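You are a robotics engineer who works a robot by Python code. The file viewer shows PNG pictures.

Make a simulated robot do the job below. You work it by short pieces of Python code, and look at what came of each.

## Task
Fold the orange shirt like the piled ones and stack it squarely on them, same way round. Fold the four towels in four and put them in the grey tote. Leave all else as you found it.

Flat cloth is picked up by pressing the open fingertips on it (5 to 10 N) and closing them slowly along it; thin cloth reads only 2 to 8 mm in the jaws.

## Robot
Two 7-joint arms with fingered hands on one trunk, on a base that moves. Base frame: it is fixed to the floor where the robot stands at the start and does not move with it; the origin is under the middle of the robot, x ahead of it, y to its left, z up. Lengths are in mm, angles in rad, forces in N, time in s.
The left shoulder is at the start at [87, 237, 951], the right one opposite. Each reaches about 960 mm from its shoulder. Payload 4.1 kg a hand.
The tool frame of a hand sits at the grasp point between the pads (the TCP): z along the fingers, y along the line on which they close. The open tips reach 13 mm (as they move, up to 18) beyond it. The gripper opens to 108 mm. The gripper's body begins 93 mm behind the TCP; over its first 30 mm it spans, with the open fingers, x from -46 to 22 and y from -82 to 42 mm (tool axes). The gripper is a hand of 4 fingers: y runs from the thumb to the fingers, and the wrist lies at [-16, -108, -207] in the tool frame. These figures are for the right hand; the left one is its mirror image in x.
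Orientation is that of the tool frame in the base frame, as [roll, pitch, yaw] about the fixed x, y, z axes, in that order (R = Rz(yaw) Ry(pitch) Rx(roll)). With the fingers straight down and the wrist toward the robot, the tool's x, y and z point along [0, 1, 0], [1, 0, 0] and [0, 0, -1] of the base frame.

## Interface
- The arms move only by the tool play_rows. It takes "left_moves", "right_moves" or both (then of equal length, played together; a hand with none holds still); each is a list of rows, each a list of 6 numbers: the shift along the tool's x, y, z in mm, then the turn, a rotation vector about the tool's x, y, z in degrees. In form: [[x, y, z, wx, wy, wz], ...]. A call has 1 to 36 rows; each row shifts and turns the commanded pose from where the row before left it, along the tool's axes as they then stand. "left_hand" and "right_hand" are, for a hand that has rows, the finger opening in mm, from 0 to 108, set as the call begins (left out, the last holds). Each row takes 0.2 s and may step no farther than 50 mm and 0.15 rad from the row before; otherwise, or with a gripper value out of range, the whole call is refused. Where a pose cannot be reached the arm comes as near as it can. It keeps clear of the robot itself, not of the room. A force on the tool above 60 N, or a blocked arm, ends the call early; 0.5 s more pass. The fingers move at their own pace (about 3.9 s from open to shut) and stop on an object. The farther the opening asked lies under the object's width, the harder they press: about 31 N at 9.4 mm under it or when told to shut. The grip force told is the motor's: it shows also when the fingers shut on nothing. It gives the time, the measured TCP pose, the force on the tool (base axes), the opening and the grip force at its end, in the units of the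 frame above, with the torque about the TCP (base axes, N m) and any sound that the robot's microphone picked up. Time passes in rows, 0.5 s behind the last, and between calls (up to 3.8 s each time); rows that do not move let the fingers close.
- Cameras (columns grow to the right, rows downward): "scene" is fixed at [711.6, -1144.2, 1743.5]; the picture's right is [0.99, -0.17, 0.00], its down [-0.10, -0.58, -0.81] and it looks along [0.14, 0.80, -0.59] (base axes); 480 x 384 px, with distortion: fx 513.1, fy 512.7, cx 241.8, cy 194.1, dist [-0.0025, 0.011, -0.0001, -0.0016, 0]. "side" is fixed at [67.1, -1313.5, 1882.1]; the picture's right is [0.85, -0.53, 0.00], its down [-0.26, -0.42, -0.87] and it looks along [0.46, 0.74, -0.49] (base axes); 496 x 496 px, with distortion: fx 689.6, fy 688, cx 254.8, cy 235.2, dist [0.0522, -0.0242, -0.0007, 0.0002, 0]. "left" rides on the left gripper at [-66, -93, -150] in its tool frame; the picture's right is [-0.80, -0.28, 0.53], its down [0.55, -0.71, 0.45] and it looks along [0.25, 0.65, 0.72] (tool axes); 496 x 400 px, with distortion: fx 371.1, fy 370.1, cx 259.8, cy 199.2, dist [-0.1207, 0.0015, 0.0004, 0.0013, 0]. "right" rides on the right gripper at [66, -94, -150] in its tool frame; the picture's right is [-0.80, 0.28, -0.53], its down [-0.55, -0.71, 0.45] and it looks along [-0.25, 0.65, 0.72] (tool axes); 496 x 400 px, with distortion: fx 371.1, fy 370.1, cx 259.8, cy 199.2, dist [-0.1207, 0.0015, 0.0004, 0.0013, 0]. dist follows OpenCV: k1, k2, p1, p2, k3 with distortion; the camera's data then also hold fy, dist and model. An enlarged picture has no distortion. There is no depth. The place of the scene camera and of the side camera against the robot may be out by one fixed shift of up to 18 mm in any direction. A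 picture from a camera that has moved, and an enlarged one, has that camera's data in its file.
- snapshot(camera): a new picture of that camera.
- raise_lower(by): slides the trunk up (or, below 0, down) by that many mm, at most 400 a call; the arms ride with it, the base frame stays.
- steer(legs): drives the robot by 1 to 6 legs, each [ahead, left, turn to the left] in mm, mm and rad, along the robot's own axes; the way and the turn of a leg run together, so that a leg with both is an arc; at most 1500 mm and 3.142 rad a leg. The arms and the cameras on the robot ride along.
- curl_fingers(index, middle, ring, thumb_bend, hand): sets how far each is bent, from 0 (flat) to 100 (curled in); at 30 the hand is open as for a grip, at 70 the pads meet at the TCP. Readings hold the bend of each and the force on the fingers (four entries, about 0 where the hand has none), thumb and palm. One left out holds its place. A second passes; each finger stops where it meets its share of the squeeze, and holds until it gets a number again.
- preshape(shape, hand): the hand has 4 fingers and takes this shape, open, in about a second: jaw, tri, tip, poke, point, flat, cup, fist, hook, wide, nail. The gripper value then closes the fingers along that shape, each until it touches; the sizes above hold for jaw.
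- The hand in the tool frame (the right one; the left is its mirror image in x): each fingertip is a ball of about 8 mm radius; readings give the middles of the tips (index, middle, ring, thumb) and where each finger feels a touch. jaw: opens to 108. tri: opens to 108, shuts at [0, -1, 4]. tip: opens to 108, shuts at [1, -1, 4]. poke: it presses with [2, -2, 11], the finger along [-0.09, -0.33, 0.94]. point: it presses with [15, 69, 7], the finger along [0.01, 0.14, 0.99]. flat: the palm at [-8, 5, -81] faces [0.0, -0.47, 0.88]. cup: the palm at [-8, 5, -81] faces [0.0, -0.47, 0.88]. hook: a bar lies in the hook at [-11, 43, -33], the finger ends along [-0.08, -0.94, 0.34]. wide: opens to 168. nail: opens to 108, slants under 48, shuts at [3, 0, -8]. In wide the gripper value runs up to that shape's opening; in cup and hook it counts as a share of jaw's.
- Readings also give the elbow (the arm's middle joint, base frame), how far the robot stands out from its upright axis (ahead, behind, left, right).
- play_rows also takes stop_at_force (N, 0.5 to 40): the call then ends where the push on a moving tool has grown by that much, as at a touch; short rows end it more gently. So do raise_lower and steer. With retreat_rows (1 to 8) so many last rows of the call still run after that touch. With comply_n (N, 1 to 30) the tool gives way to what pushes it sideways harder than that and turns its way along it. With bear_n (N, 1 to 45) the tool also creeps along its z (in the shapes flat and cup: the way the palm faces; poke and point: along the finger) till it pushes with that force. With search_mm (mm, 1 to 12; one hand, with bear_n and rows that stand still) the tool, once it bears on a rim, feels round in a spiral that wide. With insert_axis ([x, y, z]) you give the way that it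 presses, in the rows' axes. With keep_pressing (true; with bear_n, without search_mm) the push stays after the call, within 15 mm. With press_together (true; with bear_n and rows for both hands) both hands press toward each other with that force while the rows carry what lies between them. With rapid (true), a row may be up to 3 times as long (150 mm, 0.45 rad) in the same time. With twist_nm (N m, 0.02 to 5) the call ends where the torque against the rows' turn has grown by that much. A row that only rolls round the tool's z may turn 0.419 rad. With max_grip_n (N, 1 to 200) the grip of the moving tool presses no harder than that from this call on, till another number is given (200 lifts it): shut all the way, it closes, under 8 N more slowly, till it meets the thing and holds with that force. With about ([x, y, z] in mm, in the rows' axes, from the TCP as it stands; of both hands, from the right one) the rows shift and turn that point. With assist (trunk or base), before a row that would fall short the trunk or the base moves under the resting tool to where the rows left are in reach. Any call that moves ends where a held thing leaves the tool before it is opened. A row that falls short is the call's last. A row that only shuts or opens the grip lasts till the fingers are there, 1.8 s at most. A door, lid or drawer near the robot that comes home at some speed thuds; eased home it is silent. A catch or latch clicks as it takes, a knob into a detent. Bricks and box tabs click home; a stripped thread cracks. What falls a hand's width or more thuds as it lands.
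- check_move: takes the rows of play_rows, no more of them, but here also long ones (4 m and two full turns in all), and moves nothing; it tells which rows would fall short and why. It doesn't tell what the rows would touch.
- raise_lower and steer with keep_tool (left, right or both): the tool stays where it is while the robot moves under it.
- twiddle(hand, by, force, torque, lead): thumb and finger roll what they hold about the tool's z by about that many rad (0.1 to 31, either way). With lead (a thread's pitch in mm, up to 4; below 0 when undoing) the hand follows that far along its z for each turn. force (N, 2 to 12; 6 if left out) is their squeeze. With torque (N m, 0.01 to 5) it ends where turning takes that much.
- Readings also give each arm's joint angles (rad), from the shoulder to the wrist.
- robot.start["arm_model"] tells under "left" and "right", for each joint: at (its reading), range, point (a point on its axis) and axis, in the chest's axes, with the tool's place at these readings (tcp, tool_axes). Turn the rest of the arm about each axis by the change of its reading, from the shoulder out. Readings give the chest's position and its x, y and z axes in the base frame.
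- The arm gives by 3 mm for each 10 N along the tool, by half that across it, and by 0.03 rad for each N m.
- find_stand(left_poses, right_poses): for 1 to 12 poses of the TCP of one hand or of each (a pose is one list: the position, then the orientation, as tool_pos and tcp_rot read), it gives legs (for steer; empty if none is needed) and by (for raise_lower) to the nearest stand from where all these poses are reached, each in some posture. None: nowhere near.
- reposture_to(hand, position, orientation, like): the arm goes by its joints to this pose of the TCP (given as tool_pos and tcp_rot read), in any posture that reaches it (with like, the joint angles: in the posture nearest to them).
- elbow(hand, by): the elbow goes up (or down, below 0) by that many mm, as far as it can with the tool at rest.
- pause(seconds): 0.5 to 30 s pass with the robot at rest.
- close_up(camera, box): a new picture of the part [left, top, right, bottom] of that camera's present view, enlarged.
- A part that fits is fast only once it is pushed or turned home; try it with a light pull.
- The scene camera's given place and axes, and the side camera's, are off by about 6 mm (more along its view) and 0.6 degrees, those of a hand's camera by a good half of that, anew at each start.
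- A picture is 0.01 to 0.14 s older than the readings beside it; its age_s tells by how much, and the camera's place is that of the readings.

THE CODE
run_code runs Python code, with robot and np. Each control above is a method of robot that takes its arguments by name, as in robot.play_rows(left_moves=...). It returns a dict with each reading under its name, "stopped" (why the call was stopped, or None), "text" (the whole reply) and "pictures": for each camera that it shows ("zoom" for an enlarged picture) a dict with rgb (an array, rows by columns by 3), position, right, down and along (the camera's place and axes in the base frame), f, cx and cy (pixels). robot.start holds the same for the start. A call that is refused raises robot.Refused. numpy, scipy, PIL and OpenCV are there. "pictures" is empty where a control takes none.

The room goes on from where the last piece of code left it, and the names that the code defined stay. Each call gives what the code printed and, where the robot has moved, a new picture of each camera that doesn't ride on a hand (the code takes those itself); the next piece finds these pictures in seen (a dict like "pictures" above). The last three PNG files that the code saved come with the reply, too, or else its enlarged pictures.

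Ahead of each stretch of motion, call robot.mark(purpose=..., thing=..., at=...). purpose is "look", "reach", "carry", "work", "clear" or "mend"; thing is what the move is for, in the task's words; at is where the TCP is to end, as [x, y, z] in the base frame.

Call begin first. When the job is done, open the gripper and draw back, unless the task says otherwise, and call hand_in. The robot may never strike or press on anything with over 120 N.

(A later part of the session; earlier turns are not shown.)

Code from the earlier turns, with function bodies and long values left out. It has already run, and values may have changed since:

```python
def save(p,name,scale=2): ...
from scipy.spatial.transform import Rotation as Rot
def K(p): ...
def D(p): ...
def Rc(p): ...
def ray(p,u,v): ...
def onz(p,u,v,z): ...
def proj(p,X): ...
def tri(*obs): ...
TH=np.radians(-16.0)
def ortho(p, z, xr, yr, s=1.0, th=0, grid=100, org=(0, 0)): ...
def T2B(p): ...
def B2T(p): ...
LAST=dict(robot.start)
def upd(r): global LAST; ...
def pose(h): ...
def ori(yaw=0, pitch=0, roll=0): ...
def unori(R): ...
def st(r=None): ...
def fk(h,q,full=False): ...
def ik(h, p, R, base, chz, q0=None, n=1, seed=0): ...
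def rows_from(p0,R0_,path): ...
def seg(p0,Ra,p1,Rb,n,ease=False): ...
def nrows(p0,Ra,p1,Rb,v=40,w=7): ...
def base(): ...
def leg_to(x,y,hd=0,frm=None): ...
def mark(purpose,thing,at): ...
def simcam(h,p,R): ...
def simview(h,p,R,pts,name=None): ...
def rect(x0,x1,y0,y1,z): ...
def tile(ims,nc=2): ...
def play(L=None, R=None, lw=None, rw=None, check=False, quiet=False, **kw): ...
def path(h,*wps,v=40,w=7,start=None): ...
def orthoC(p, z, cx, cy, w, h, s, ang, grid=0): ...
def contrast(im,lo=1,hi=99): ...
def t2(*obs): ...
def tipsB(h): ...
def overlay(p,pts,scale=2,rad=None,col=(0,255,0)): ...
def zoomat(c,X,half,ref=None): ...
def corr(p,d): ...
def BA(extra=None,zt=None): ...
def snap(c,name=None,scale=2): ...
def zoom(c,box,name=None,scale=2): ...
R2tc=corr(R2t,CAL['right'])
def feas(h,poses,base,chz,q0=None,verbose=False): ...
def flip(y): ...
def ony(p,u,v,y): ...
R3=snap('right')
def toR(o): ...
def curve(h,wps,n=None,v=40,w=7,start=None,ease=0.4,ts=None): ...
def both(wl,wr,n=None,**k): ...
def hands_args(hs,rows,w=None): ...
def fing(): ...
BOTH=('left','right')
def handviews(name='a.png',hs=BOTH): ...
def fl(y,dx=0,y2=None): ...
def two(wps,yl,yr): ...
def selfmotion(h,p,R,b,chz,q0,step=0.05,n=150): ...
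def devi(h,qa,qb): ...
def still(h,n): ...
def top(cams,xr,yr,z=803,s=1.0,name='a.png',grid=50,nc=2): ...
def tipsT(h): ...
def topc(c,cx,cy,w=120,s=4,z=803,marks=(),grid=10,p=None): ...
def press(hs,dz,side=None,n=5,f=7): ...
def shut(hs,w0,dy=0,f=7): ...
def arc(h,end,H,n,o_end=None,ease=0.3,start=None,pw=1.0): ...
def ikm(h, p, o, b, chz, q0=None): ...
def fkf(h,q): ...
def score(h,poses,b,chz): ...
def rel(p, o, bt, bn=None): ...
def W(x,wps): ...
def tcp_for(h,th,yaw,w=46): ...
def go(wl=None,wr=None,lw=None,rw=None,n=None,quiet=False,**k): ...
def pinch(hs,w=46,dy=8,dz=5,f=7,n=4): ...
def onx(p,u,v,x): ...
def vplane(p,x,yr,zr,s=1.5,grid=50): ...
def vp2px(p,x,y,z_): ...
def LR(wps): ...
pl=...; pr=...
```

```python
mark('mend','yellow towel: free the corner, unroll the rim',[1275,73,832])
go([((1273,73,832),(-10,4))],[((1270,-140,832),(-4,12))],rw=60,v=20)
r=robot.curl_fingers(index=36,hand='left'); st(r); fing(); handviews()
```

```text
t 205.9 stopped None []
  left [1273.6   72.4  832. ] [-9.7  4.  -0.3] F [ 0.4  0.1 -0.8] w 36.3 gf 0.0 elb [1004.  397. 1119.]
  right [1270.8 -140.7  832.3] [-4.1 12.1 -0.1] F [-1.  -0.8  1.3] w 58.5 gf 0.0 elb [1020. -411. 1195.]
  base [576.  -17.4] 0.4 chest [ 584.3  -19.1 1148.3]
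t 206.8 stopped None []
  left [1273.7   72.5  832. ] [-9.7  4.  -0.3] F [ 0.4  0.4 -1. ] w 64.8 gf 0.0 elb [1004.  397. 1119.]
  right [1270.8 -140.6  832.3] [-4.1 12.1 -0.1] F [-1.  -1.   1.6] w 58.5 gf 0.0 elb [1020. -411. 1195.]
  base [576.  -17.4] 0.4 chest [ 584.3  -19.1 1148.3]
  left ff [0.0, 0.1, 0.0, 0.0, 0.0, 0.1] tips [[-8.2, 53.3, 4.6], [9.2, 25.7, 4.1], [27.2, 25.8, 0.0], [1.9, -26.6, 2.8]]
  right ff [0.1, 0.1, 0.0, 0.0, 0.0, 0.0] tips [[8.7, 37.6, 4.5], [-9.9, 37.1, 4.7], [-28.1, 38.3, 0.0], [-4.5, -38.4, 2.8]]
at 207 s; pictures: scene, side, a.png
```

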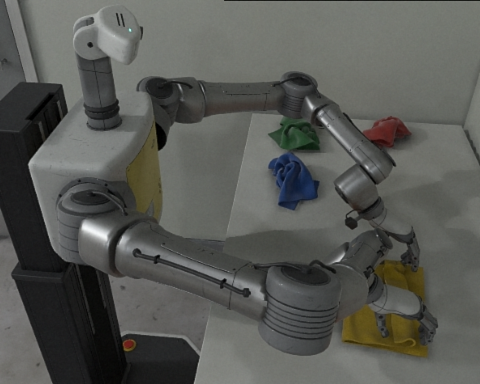

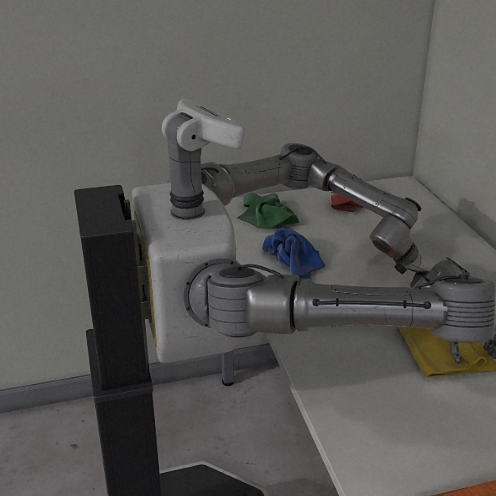

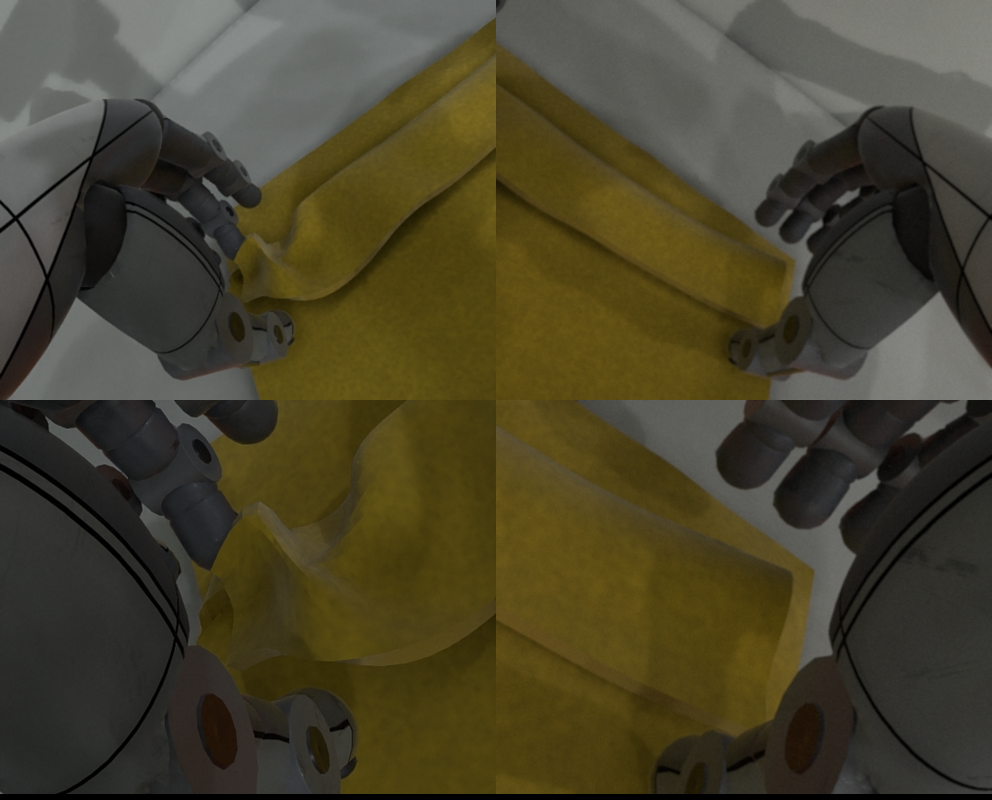

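```python
pl,pr=both([((1285,76,831),(-6,12)),((1350,74,831),(-6,12)),((1378,72,843),(-6,12)),((1365,72,900),(-6,6))],
           [((1282,-143,830),(-4,12)),((1330,-147,830),(-4,12)),((1356,-149,843),(-4,12)),((1343,-149,900),(-4,6))],n=14,ts=[0,.2,.6,.77,1],ease=0)
r=play(pl,pr,check=True)
if 'every row' in r['text']:
    play(pl,pr,lw=60); handviews()
    tile([ortho(p,808,(1060,1420),(-240,200),1.3,TH,50) for p in (snap('left'),snap('right'),zoom('scene',[260,210,480,384]),zoom('side',[310,270,496,456]))]).save('b.png')
```

```text
every row is in reach
left fingertips at the last pose, as now bent (base frame): [[1378.0, -335.0, 902.0], [1359.0, -308.0, 899.0], [1366.0, -292.0, 902.0], [1308.0, -296.0, 894.0]]
right fingertips at the last pose, as now bent (base frame): [[1287.0, -518.0, 900.0], [1281.0, -535.0, 900.0], [1276.0, -552.0, 904.0], [1213.0, -504.0, 893.0]]
t 210.9 stopped None []
  left [1364.    71.6  899.7] [-6.   6.   0.2] F [2.1 0.6 0.2] w 59.9 gf 0.1 elb [1025.  357. 1152.]
  right [1342.6 -149.3  900.6] [-3.9  6.3 -0.3] F [-1.6 -0.1 -1.5] w 58.5 gf 0.1 elb [1021. -399. 1230.]
  base [576.  -17.4] 0.4 chest [ 584.9  -19.2 1148.3]
at 211 s; pictures: scene, side, a.png, b.png
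```

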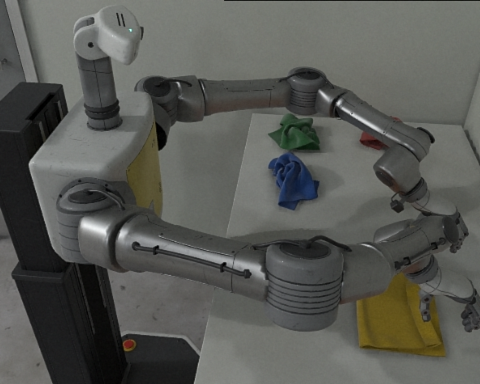

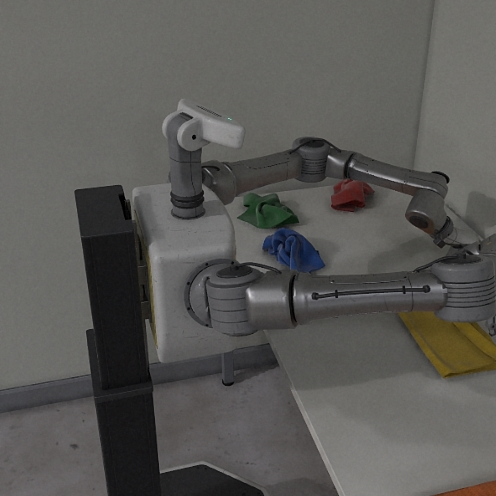

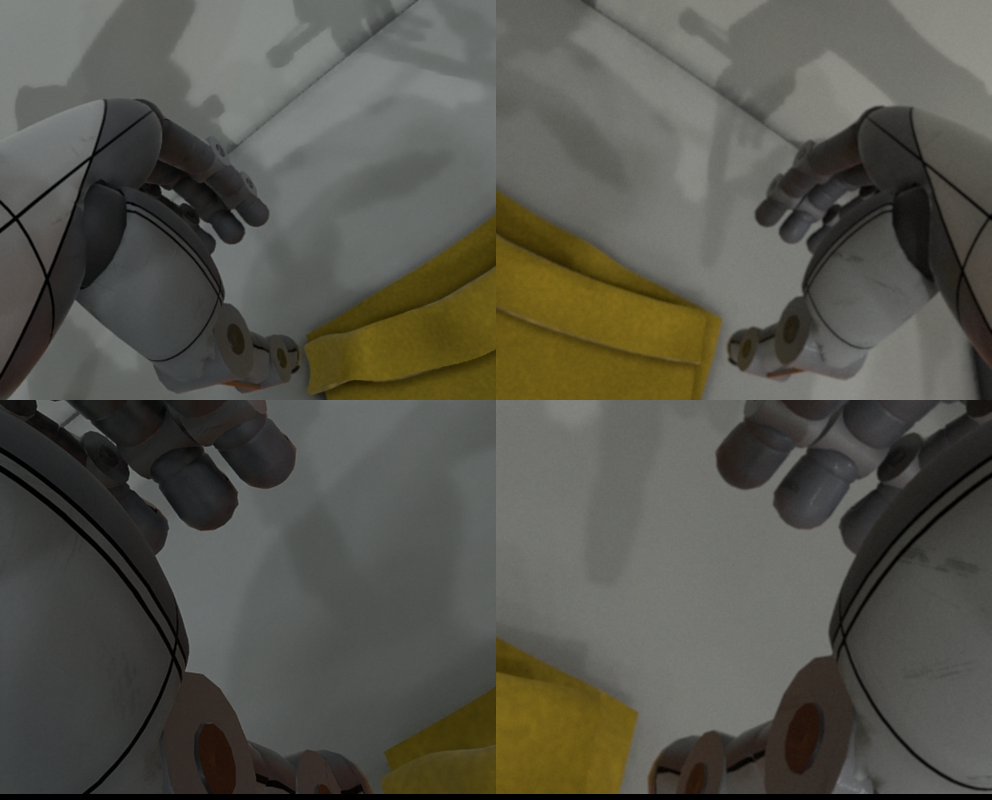

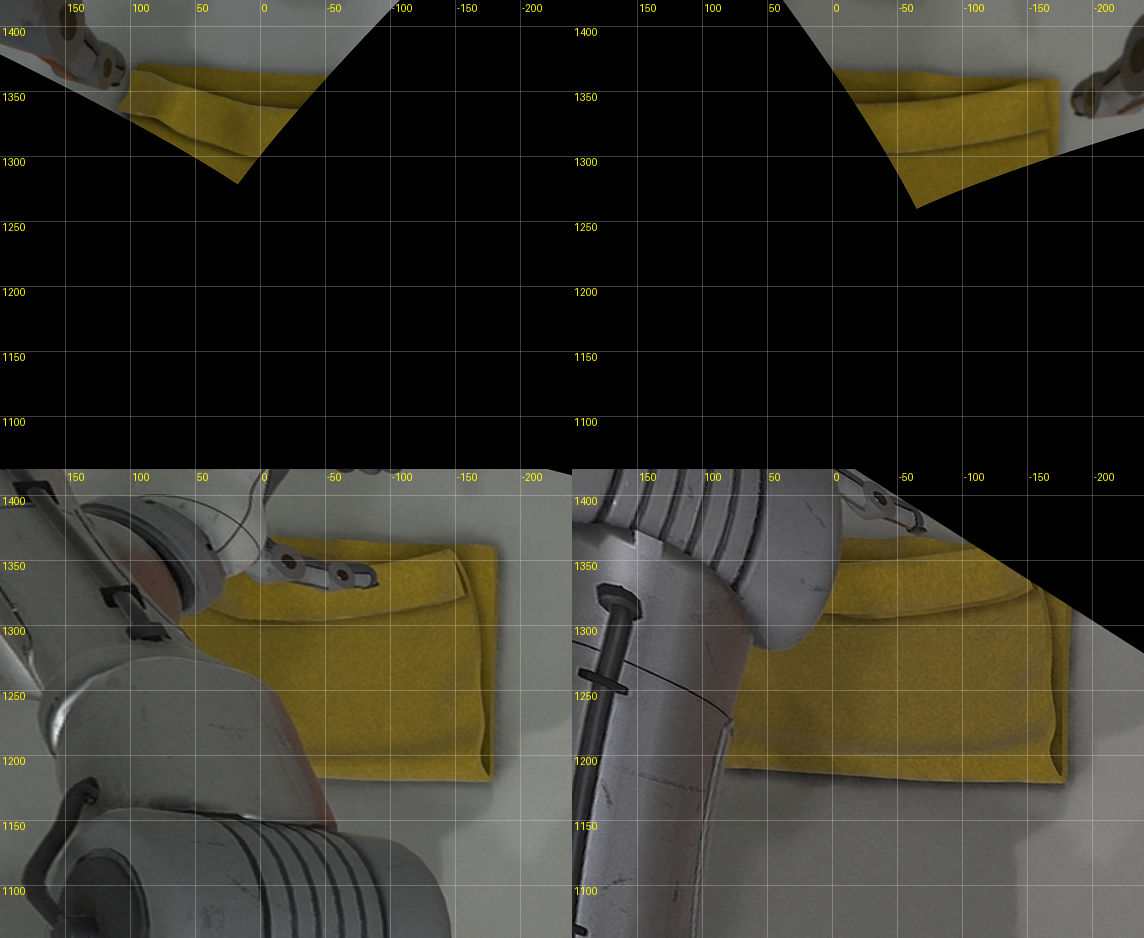

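```python
def iron_pose(th,yaw,w,dh=3.0,zs=807.5):
    sep=w+15.5; pt=np.degrees(np.arcsin(min(0.2,(dh+1.3)/sep))); R=ori(yaw,pt)
    return np.array([th[0],th[1],zs+8])-R.apply([0,-sep/2,2.7]),R
def iron_path(th,yaw,w0,w1,dh=3.0,zs=807.5):
    n=int(np.ceil((w1-w0)/5.5)); return [iron_pose(th,yaw,w0+(w1-w0)*(i+1)/n,dh,zs) for i in range(n)]
thL,thR=(1268,42),(1270,-118)
l0=iron_pose(thL,-3,12);r0=iron_pose(thR,-1,12)
mark('mend','yellow towel: unroll the rim',l0[0])
go([(l0[0]+[10,5,50],l0[1]),(l0[0]+[0,0,7],l0[1])],[(r0[0]+[10,-5,50],r0[1]),(r0[0]+[0,0,7],r0[1])],lw=12,rw=12,n=9)
press(BOTH,6,n=3,f=6); fing(); handviews()
```

```text
t 213.8 stopped None []
  left [1282.1   41.9  827.5] [-3.2  9.  -0.1] F [-0.   0.8  0.6] w 11.8 gf 0.1 elb [1020.  363. 1115.]
  right [1283.9 -117.6  827. ] [-1.3  8.9  0.2] F [-2.5 -0.4  0.5] w 10.7 gf 0.0 elb [1029. -392. 1195.]
  base [576.  -17.4] 0.4 chest [ 584.4  -19.2 1148.1]
t 215.3 stopped None []
  left [1283.1   41.7  819.4] [-3.2  8.9 -0.1] F [-1.9  1.4  6.7] w 11.8 gf 0.0 elb [1020.  361. 1110.]
  right [1284.3 -117.7  820.2] [-1.3  8.9  0.2] F [-2.6  0.1  3.5] w 12.2 gf 0.0 elb [1029. -389. 1190.]
  base [576.  -17.4] 0.4 chest [ 582.9  -19.1 1148.2]
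  left ff [0.0, 0.0, 0.0, 0.1, 0.1, 0.0] tips [[-7.8, 13.8, 3.4], [9.9, 13.9, 4.3], [28.0, 13.7, 0.0], [-0.2, -13.5, 2.4]]
  right ff [0.1, 0.0, 0.1, 0.0, 0.0, 0.1] tips [[8.4, 13.5, 4.6], [-10.1, 12.6, 4.9], [-28.4, 12.9, -0.1], [-0.1, -13.6, 2.5]]
at 215 s; pictures: scene, side, a.png
```

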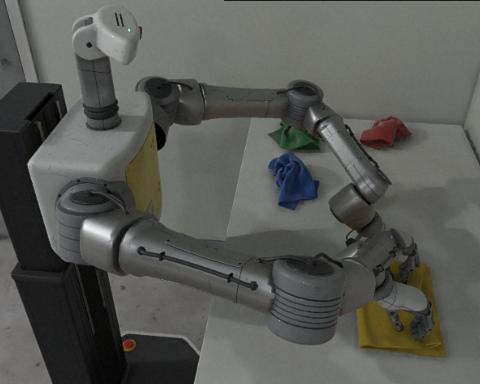

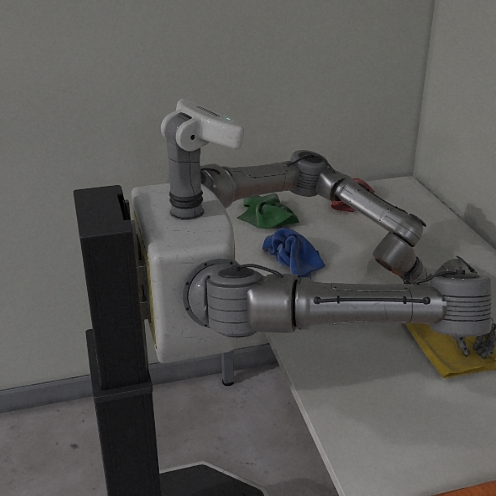

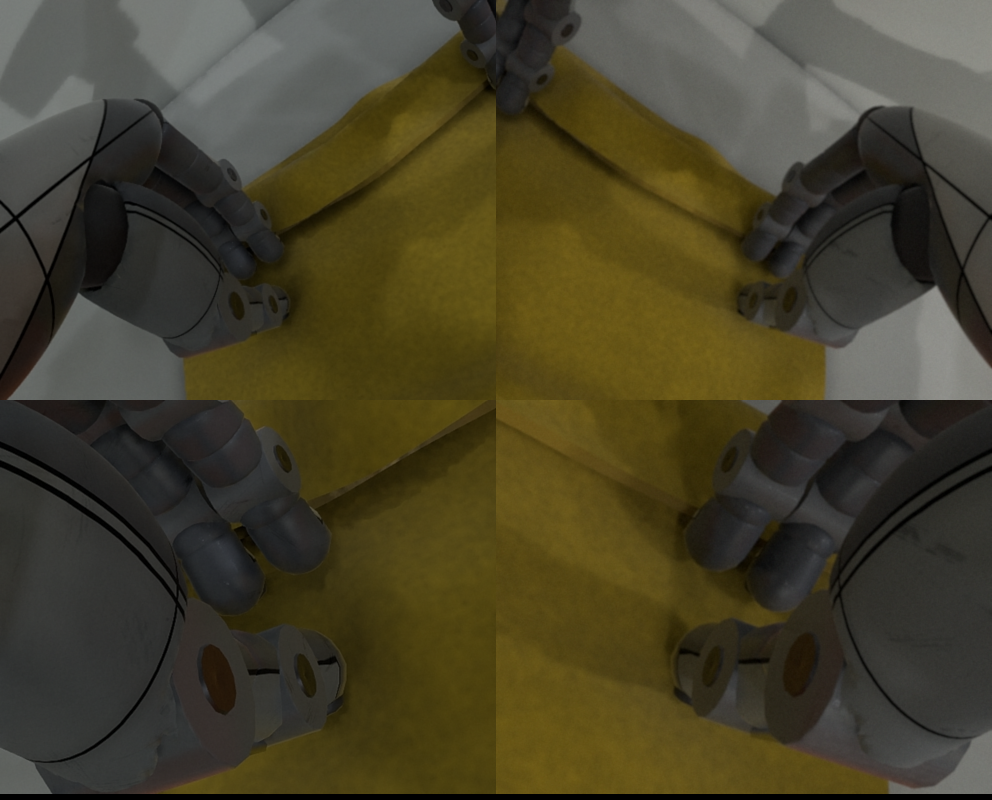

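```python
def iron(hs,w0,w1,dh=3.0,f=6):
    pa={}
    for h in hs:
        p,R=pose(h); c=p+R.apply([0,-(w0+15.5)/2,2.7]); pa[h]=iron_path(c[:2],unori(R)[0],w0,w1,dh,c[2]-8)
    return play(pa.get('left'),pa.get('right'),lw=w1,rw=w1,bear_n=f)
iron(BOTH,12,104); fing(); handviews()
```

```text
t 219.2 stopped None []
  left [1329.3   38.9  817.1] [-3.1  1.7 -0.1] F [-0.3  0.3  2.6] w 95.8 gf 0.7 elb [1033.  328. 1112.]
  right [1330.4 -118.2  817.3] [-1.1  1.5  0.1] F [-4.3 -0.6  4.7] w 104.3 gf 0.1 elb [1038. -368. 1181.]
  base [576.  -17.4] 0.4 chest [ 583.5  -19.3 1148.1]
  left ff [0.0, 0.1, 0.1, 0.1, 0.1, 0.1] tips [[-8.4, 55.0, 4.0], [8.5, 55.1, 3.2], [27.1, 51.0, -0.2], [7.1, -57.9, 2.3]]
  right ff [0.0, 0.1, 0.0, 0.0, 0.1, 0.1] tips [[9.1, 58.8, 4.0], [-8.6, 59.3, 5.2], [-27.9, 60.5, -0.2], [-7.5, -58.0, 3.1]]
at 219 s; pictures: scene, side, a.png
```

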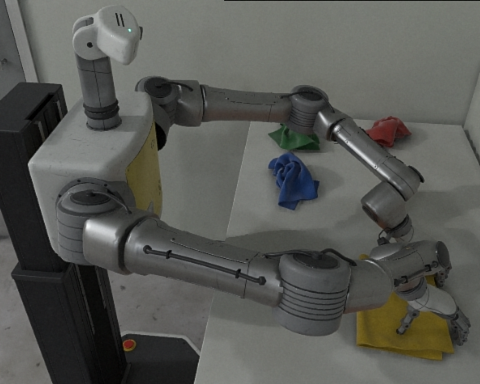

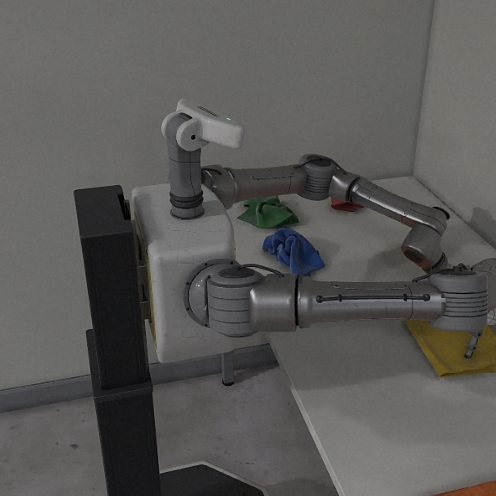

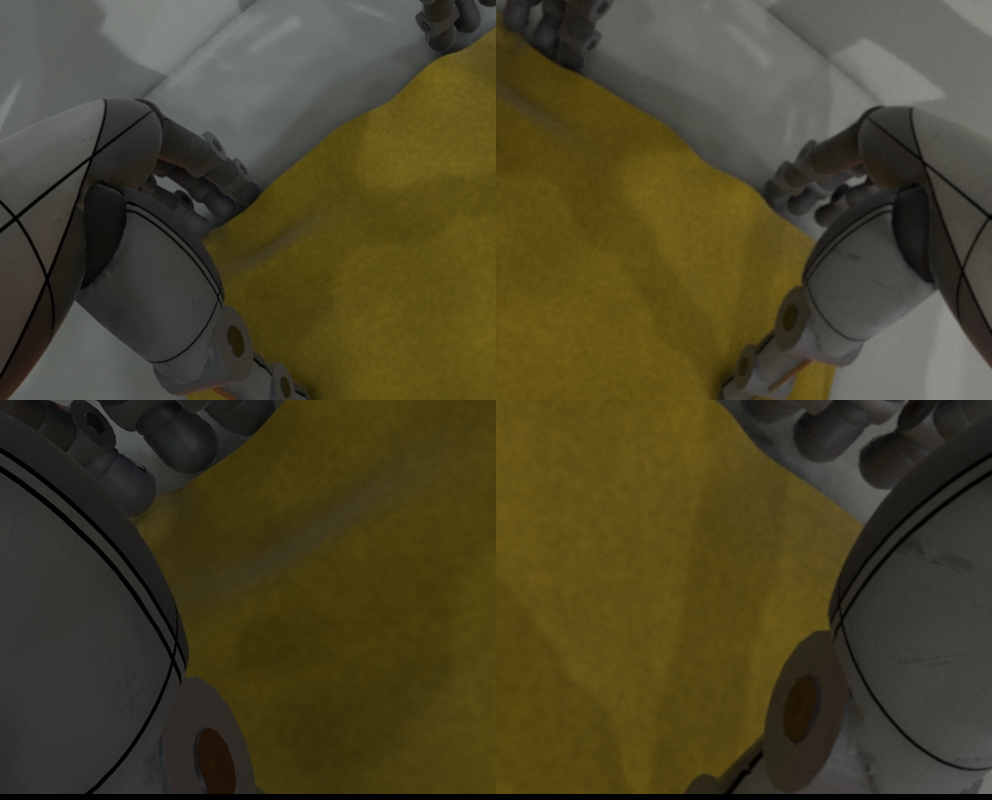

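```python
tile([ortho(R2tc,905,(1240,1620),(-950,-500),1.3,TH,50),ortho(R2tc,802,(1240,1620),(-950,-500),1.3,TH,50),ortho(R3,905,(1240,1620),(-950,-500),1.3,TH,50),ortho(R3,802,(1240,1620),(-950,-500),1.3,TH,50)]).save('a.png')
for b in [(760,-480,-20),(780,-470,-15),(760,-500,-10),(780,-450,-30)]:
    print(b,score('left',[((1340,-645,1060),(-8,5)),((1340,-645,960),(-8,5)),((1490,-645,835),(-8,0))],b,1150),score('right',[((1340,-795,1060),(8,5)),((1340,-795,960),(8,5)),((1490,-795,835),(8,0))],b,1150),
      '| rev',score('left',[((1500,-645,1060),(-8,5)),((1500,-645,960),(-8,5)),((1370,-645,835),(-8,0))],b,1150),score('right',[((1500,-795,1060),(8,5)),((1500,-795,960),(8,5)),((1370,-795,835),(8,0))],b,1150))
for b in [(576,-17,0),(640,60,-20),(700,100,-20),(700,0,-20)]:
    print(b,score('left',[((1223,17,820),(-53,0)),((1223,17,1050),(-53,5))],b,1150),score('right',[((1117,-89,820),(-37,0)),((1117,-89,1050),(-37,5))],b,1150))
```

```text
(760, -480, -20) [0.42, 0.43, 0.55] [0.41, 0.45, 0.03] | rev [0.46, 0.48, 0.43] [0.04, 0.09, 0.5]
(780, -470, -15) [0.38, 0.42, 0.48] [0.44, 0.49, 0.19] | rev [0.46, 0.46, 0.43] [0.14, 0.21, 0.6]
(760, -500, -10) [0.43, 0.43, 0.56] [0.5, 0.57, 0.25] | rev [0.52, 0.46, 0.43] [0.21, 0.3, 0.7]
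(780, -450, -30) [0.31, 0.41, 0.59] [0.29, 0.39, -0.17] | rev [0.41, 0.49, 0.43] [-0.15, -0.11, 0.35]
(576, -17, 0) [-0.1, -0.16] [0.39, 0.4]
(640, 60, -20) [0.43, 0.37] [0.39, 0.42]
(700, 100, -20) [0.46, 0.39] [0.37, 0.35]
(700, 0, -20) [0.36, 0.3] [0.4, 0.42]
at 219 s; pictures: a.png
```

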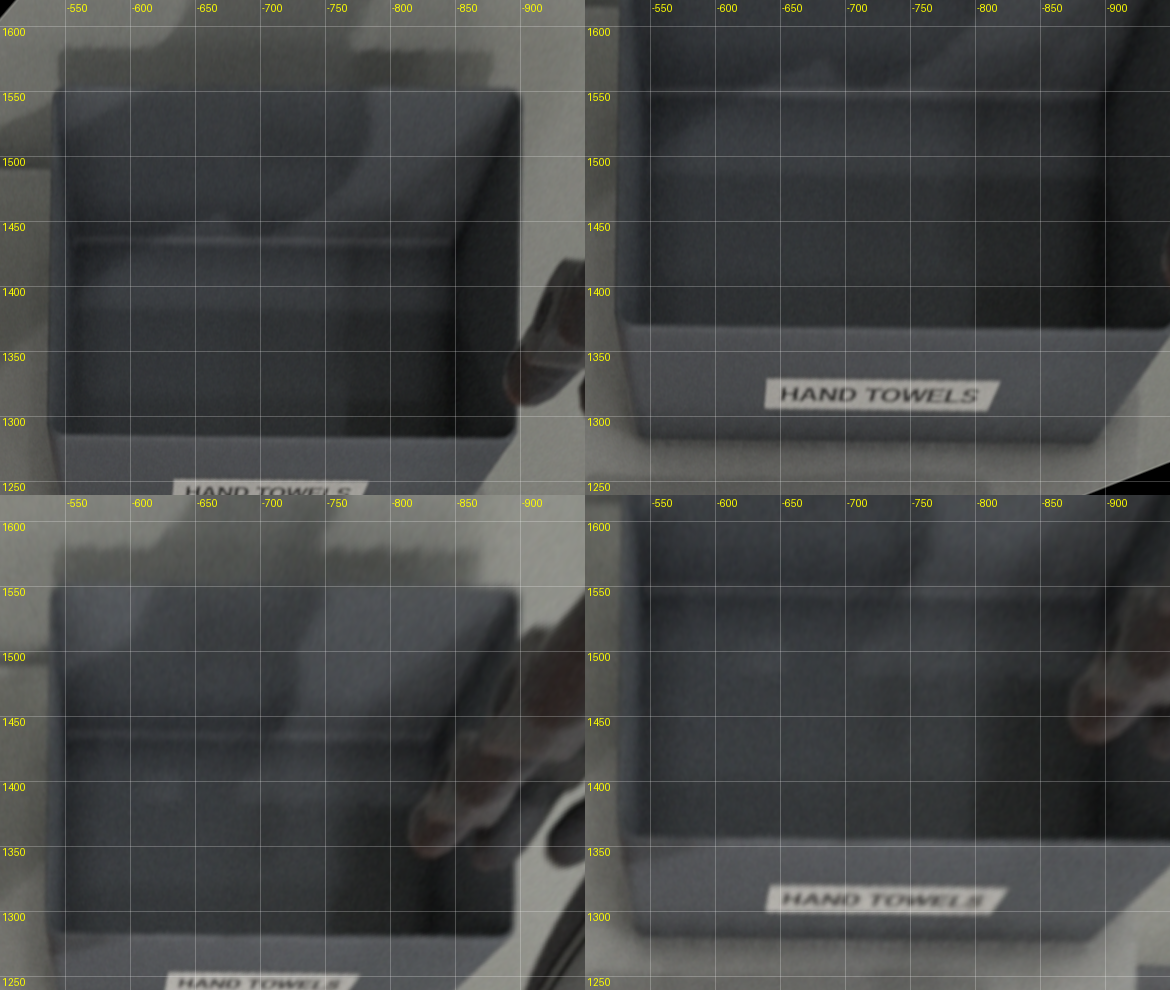

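```python
def slide(c0,c1,ang,n,f=6,dpitch=0):
    pa={}
    for h in BOTH:
        p,R=pose(h); out=[]
        for i in range(1,n+1):
            u=i/n; u=0.5*u+0.5*(0.5-0.5*np.cos(np.pi*u)); Rz=Rot.from_euler('z',ang*u,degrees=True); c=np.array([*c0,0.])*(1-u)+np.array([*c1,0.])*u
            out.append((c+Rz.apply(p-[*c0,0]),Rz*R))
        pa[h]=out
    r=play(pa['left'],pa['right'],check=True)
    if 'every row' in r['text']: return play(pa['left'],pa['right'],bear_n=f)
mark('work','yellow towel: turn for the second fold',[1170,50,818])
r=slide((1280,-36),(1200,-30),44,12); handviews()
```

```text
every row is in reach
left fingertips at the last pose, as now bent (base frame): [[1207.0, -255.0, 812.0], [1200.0, -239.0, 812.0], [1189.0, -225.0, 816.0], [1098.0, -288.0, 809.0]]
right fingertips at the last pose, as now bent (base frame): [[1278.0, -374.0, 813.0], [1287.0, -389.0, 812.0], [1295.0, -406.0, 817.0], [1180.0, -442.0, 810.0]]
t 222.1 stopped None []
  left [1184.8   57.8  817.2] [40.7  1.8 -0.6] F [3.5 0.9 8.9] w 94.7 gf 0.9 elb [1033.  318. 1099.]
  right [1295.6  -56.6  815.9] [42.1  1.2 -0.6] F [ 0.2 -1.6  5. ] w 101.0 gf 0.0 elb [1031. -387. 1148.]
  base [576.  -17.4] 0.4 chest [ 583.3  -19.5 1148.1]
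at 222 s; pictures: scene, side, a.png
```

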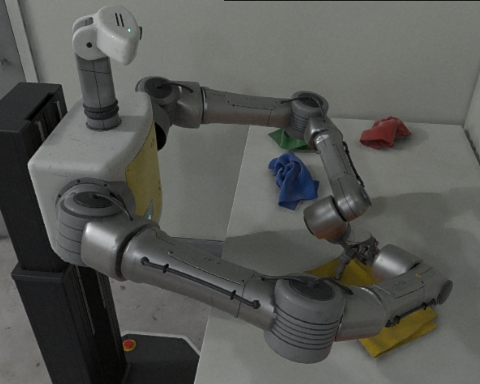

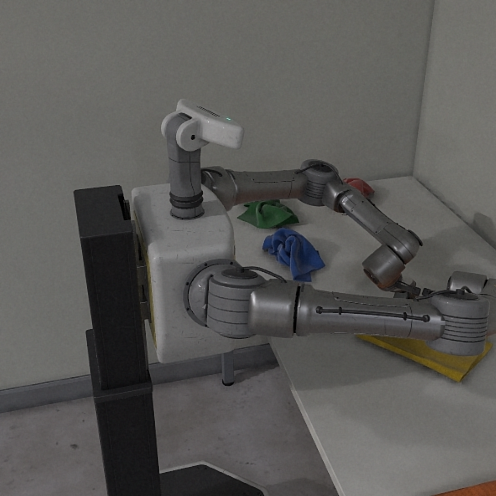

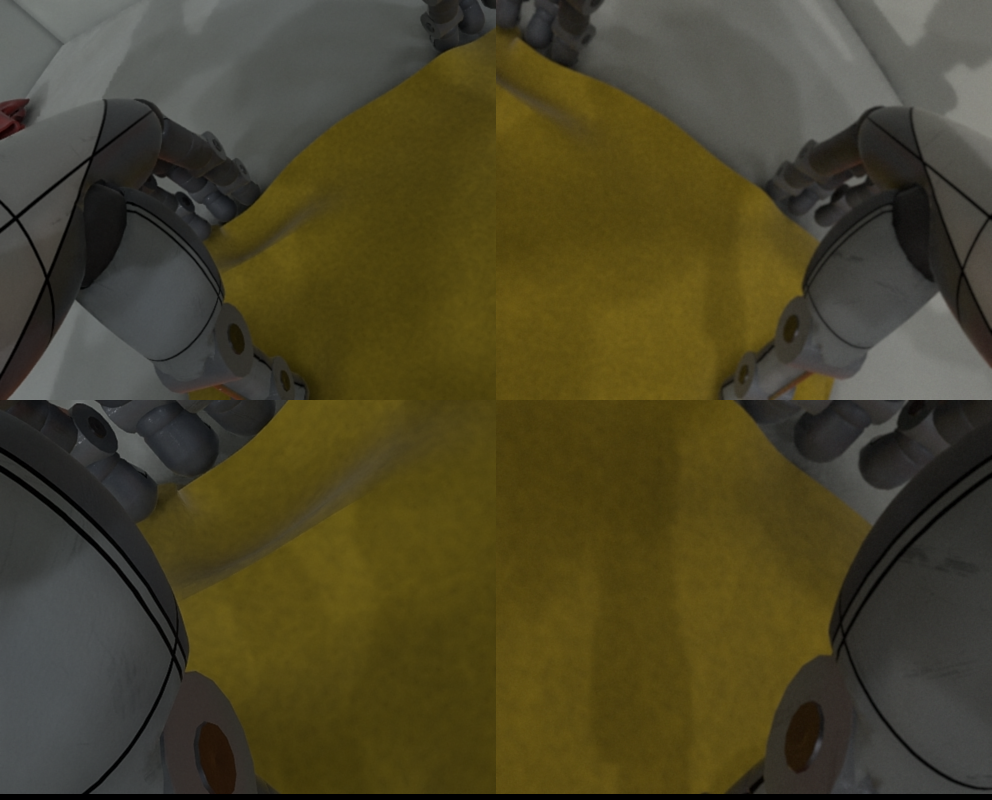

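```python
ps=snap('scene','s.png'); pd=snap('side','d.png')
print(base(),pose('left')[0],pose('right')[0])
```

```text
[ 5.76010901e+02 -1.74040830e+01  4.15547972e-01] [1184.7627299   57.8040989  817.2      ] [1295.58440558  -56.58036769  815.9       ]
at 222 s; pictures: s.png, d.png
```

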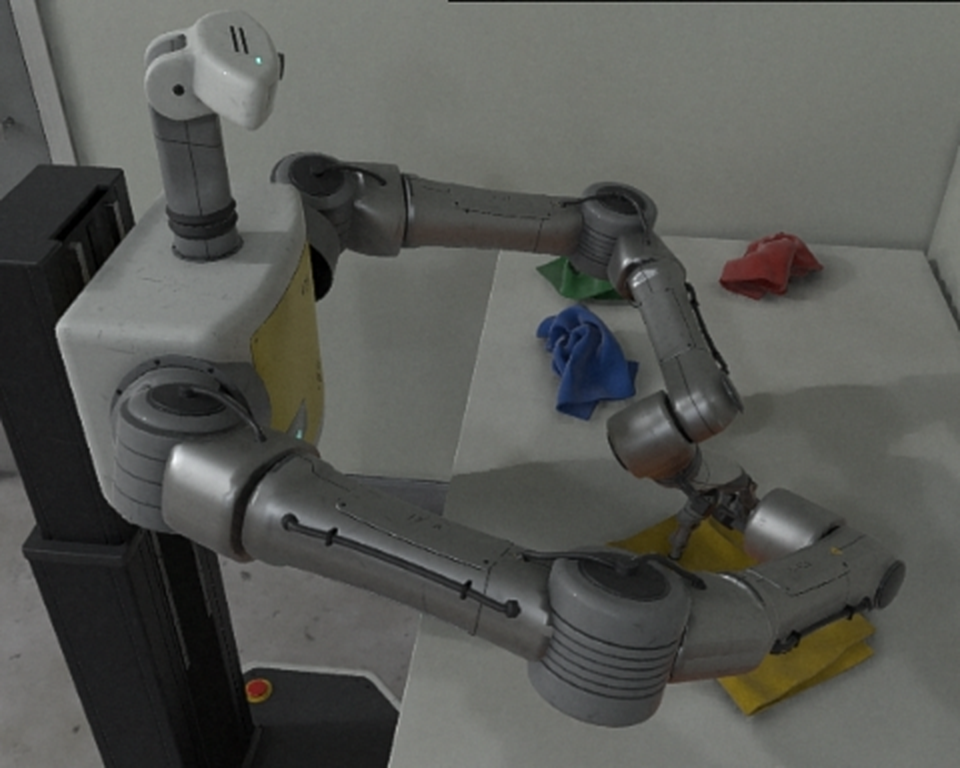

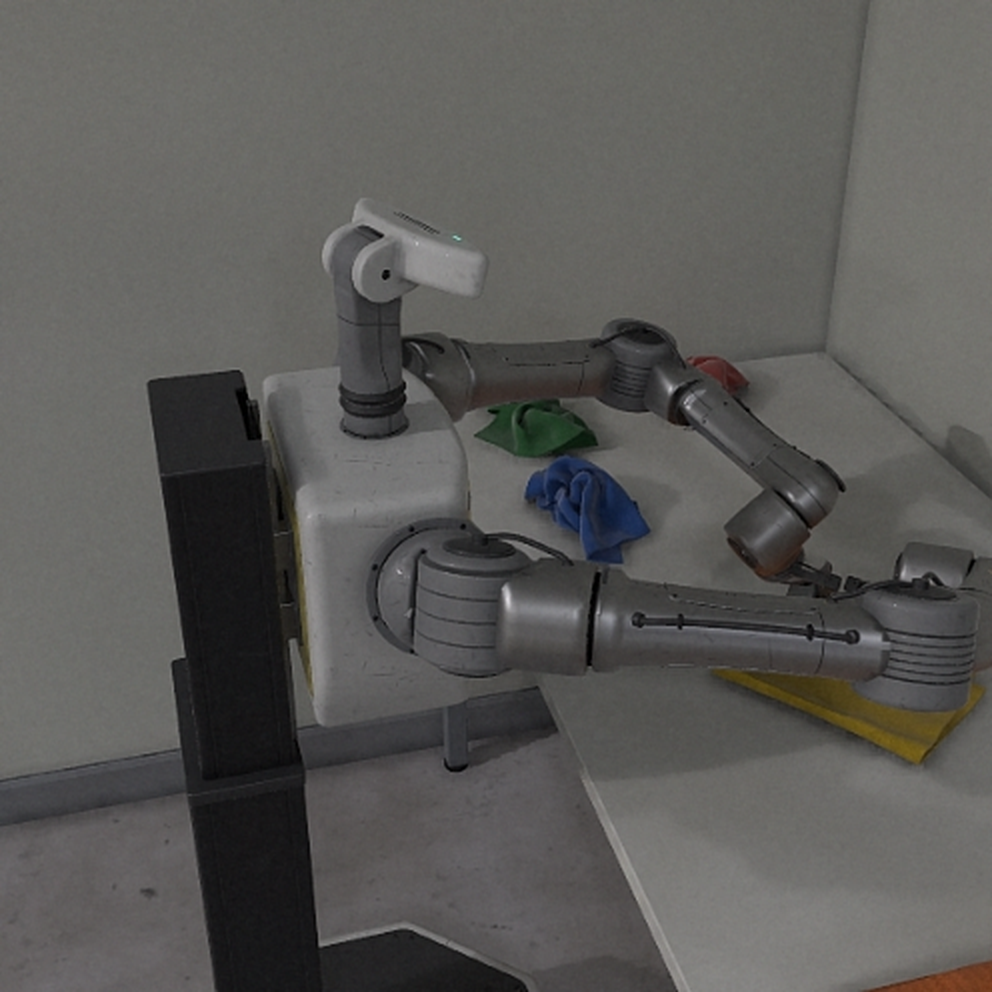

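```python
a=ortho(ps,805,(980,1420),(-260,200),1.6,TH,50); b=ortho(pd,805,(980,1420),(-260,200),1.6,TH,50)
c=ortho(snap('left'),805,(980,1420),(-260,200),1.6,TH,50); d=ortho(snap('right'),805,(980,1420),(-260,200),1.6,TH,50)
tile([a,b,c,d]).save('o.png')
```

```text
at 222 s; pictures: o.png
```

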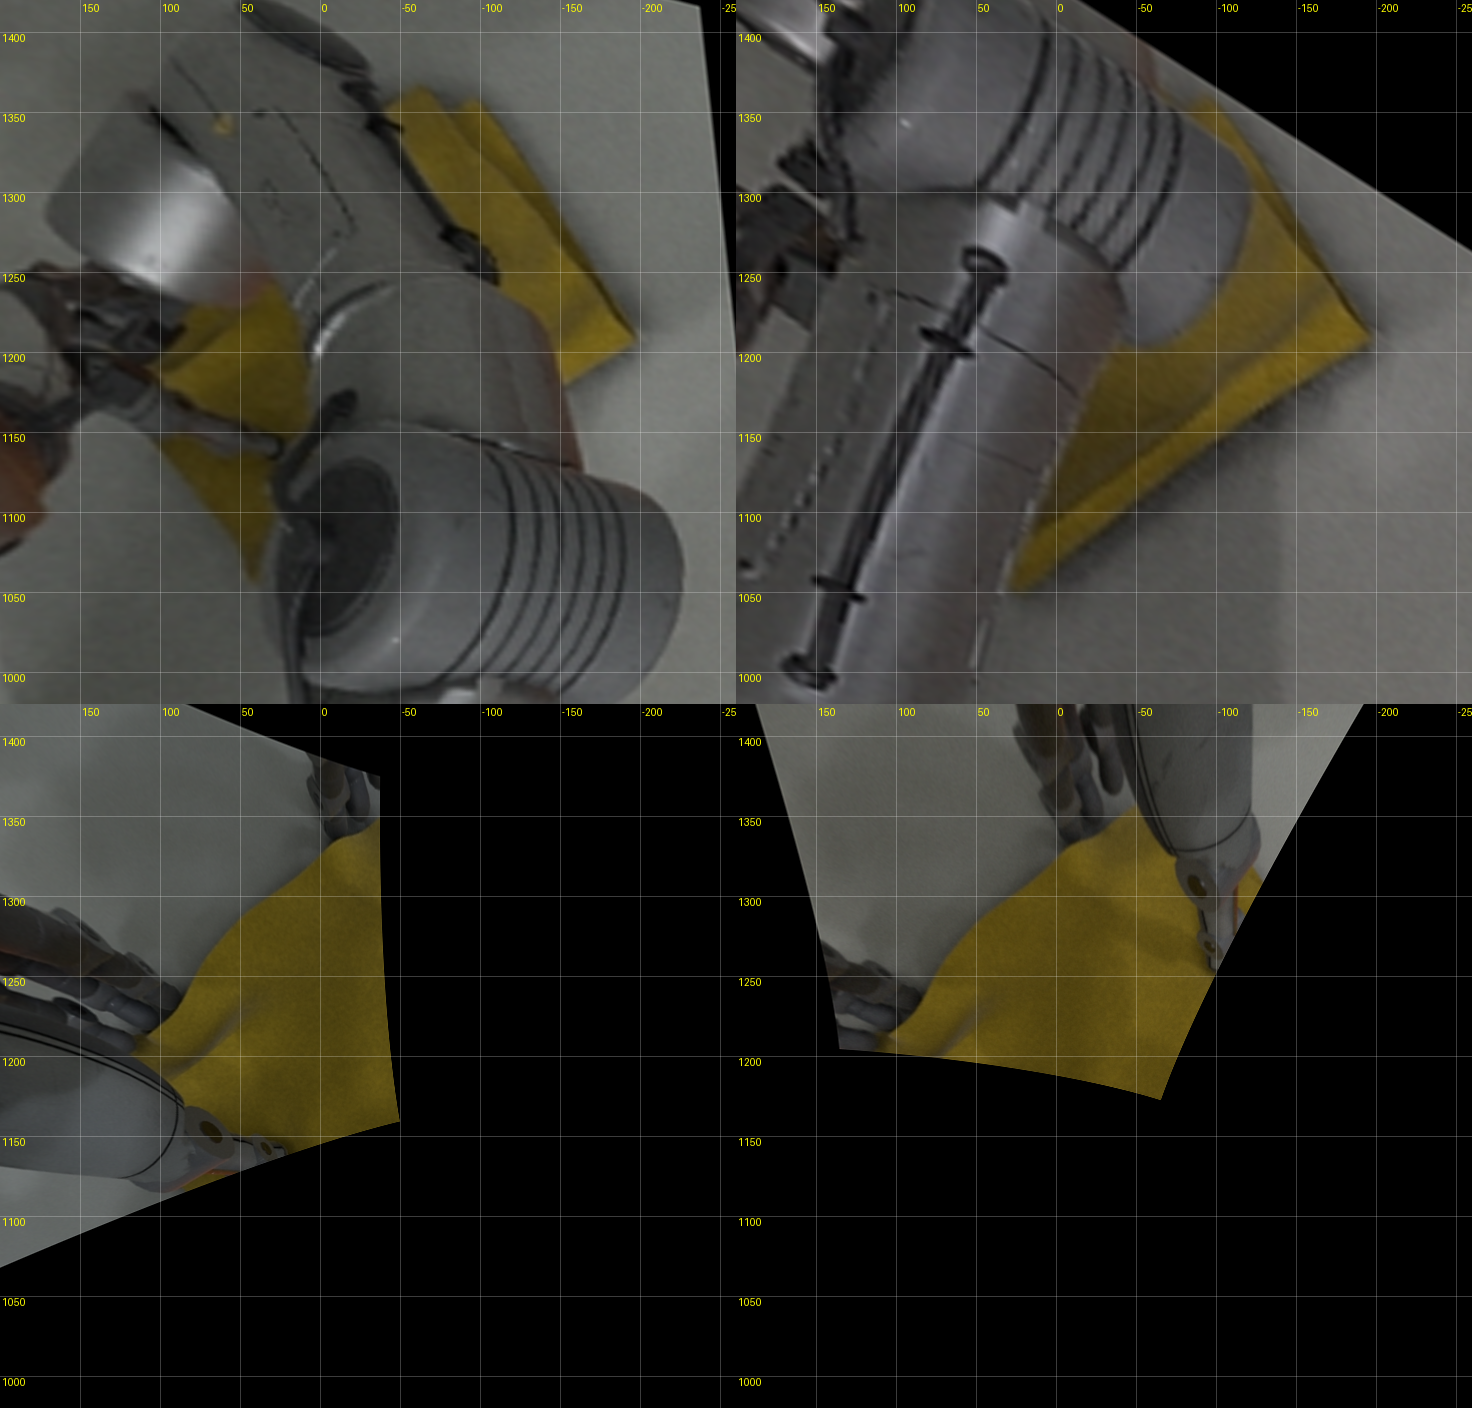

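```python
A=np.array([1048,33.]);Bq=np.array([1207,-197.]); u=(Bq-A)/np.linalg.norm(Bq-A); nrm=np.array([-u[1],u[0]]); m=(A+Bq)/2
ax=np.degrees(np.arctan2(u[1],u[0])); print(ax,u,nrm)
PL=m+nrm*168; PR=m+nrm*22; print(PL,PR)
for hd in(-10,-20,-30):
  for bx in(640,700,760):
    for by in(0,60,120,180):
        sl=score('left',[((*PL,820),(ax-6,0)),((*PL,1000),(ax+10,0))],(bx,by,hd),1148); sr=score('right',[((*PR,820),(ax+6,0)),((*PR,1000),(ax+20,0))],(bx,by,hd),1148)
        print(hd,bx,by,sl,sr)
```

```text
-55.34372620460776 [ 0.56865193 -0.82257826] [0.82257826 0.56865193]
[1265.69314709   13.53352342] [1145.59672164  -69.48965765]
-10 640 0 [-0.11, 0.3] [0.4, 0.42]
-10 640 60 [0.0, 0.39] [0.4, 0.42]
-10 640 120 [0.07, 0.46] [0.4, 0.42]
-10 640 180 [0.11, 0.5] [0.41, 0.42]
-10 700 0 [0.25, 0.5] [0.4, 0.42]
-10 700 60 [0.35, 0.58] [0.41, 0.38]
-10 700 120 [0.37, 0.61] [0.38, 0.3]
-10 700 180 [0.37, 0.62] [0.37, 0.25]
-10 760 0 [0.4, 0.35] [0.37, 0.34]
-10 760 60 [0.42, 0.42] [0.38, 0.22]
-10 760 120 [0.43, 0.52] [0.28, 0.13]
-10 760 180 [0.45, 0.53] [0.2, 0.08]
-20 640 0 [-0.02, 0.35] [0.39, 0.43]
-20 640 60 [0.19, 0.49] [0.42, 0.43]
-20 640 120 [0.25, 0.51] [0.41, 0.43]
-20 640 180 [0.31, 0.58] [0.42, 0.43]
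-20 700 0 [0.38, 0.38] [0.35, 0.43]
-20 700 60 [0.4, 0.47] [0.4, 0.42]
-20 700 120 [0.41, 0.55] [0.36, 0.42]
-20 700 180 [0.42, 0.64] [0.4, 0.39]
-20 760 0 [0.35, 0.23] [0.41, 0.43]
-20 760 60 [0.4, 0.29] [0.38, 0.34]
-20 760 120 [0.45, 0.38] [0.31, 0.26]
-20 760 180 [0.49, 0.47] [0.33, 0.21]
-30 640 0 [0.14, 0.18] [0.39, 0.43]
-30 640 60 [0.26, 0.32] [0.42, 0.43]
-30 640 120 [0.35, 0.49] [0.42, 0.43]
-30 640 180 [0.38, 0.63] [0.42, 0.43]
-30 700 0 [0.27, 0.25] [0.4, 0.43]
-30 700 60 [0.42, 0.35] [0.42, 0.43]
-30 700 120 [0.43, 0.42] [0.41, 0.43]
-30 700 180 [0.44, 0.52] [0.4, 0.43]
-30 760 0 [0.25, 0.14] [0.39, 0.43]
-30 760 60 [0.28, 0.18] [0.36, 0.43]
-30 760 120 [0.35, 0.26] [0.33, 0.38]
-30 760 180 [0.45, 0.37] [0.38, 0.33]
at 222 s; pictures: none, as the robot has not moved
```

```python
S2=(700,60,-20)
hl=rel((*PL,900),(ax-7,0),S2); hr=rel((*PR,900),(ax+7,0),S2)
print(hl[0],unori(hl[1]),hr[0],unori(hr[1]))
pl0=pose('left')[0]; pr0=pose('right')[0]
wl=[((pl0[0],pl0[1]+2,850),(39,2)),((1160,122,895),(-4,0)),hl]
wr=[((pr0[0],pr0[1]-2,850),(41,2)),((1175,-52,895),(8,0)),hr]
L,R=both(wl,wr,n=16,ts=[0,.18,.6,1])
print([round(float(np.linalg.norm(a[0]-b[0]))) for a,b in zip(L,R)])
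r=play(L,R,check=True)
```

```text
[1122.38010369  136.37681401  900.        ] [-41.9  -0.    0. ] [1038.78792672   16.67573653  900.        ] [-27.9  -0.    0. ]
[160, 161, 162, 162, 162, 163, 165, 170, 174, 174, 171, 165, 159, 153, 149, 146]
every row is in reach
left fingertips at the last pose, as now bent (base frame): [[1138.0, -229.0, 893.0], [1151.0, -219.0, 893.0], [1164.0, -205.0, 898.0], [1091.0, -129.0, 895.0]]
right fingertips at the last pose, as now bent (base frame): [[1051.0, -305.0, 893.0], [1039.0, -318.0, 892.0], [1026.0, -332.0, 897.0], [955.0, -235.0, 895.0]]
at 222 s; pictures: scene, side
```

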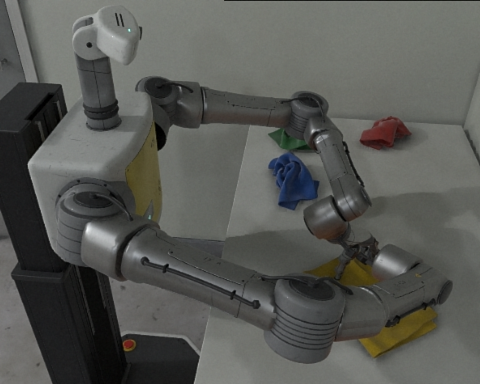

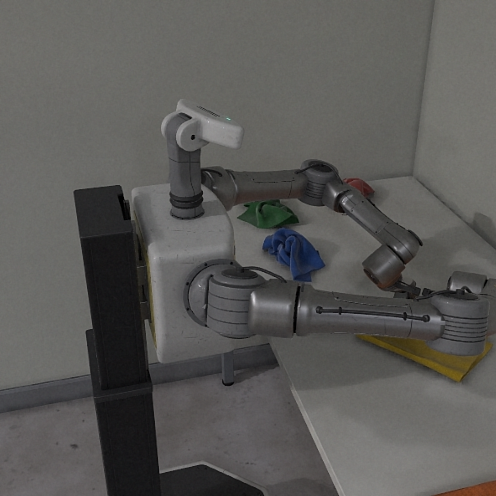

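```python
mark('reach','yellow towel',(*((PL+PR)/2),900))
play(L,R)
r=robot.steer(legs=[leg_to(*S2)]); st(r)
ps=snap('scene'); pd=snap('side')
a=ortho(ps,805,(1000,1400),(-230,170),1.8,TH,50); b=ortho(pd,805,(1000,1400),(-230,170),1.8,TH,50)
c=ortho(snap('left'),807,(1000,1400),(-230,170),1.8,TH,50); d=ortho(snap('right'),807,(1000,1400),(-230,170),1.8,TH,50)
tile([a,b,c,d]).save('o.png')
```

```text
t 226.5 stopped None []
  left [1121.   136.1  897.9] [-41.9  -0.2   0.5] F [-1.6  1.1 -2.4] w 102.5 gf 0.0 elb [ 917.  505. 1209.]
  right [1038.3   17.3  897.7] [-27.7  -0.    0.7] F [ 1.2 -0.1  0.6] w 102.9 gf 0.0 elb [1051. -233. 1231.]
  base [576.  -17.4] 0.4 chest [ 583.4  -17.6 1149.6]
t 228.1 stopped None []
  left [1261.6   17.8  899.8] [-62.2  -0.1   0.7] F [-0.2  0.2 -0.9] w 102.5 gf 0.0 elb [1199.  435. 1210.]
  right [1142.8  -65.1  899.2] [-47.9   0.1   0.8] F [ 0.8  0.2 -0.5] w 102.9 gf 0.0 elb [1070. -305. 1231.]
  base [700.3  63. ] -20.0 chest [ 704.5   59.5 1149.7]
at 228 s; pictures: scene, side, o.png
```

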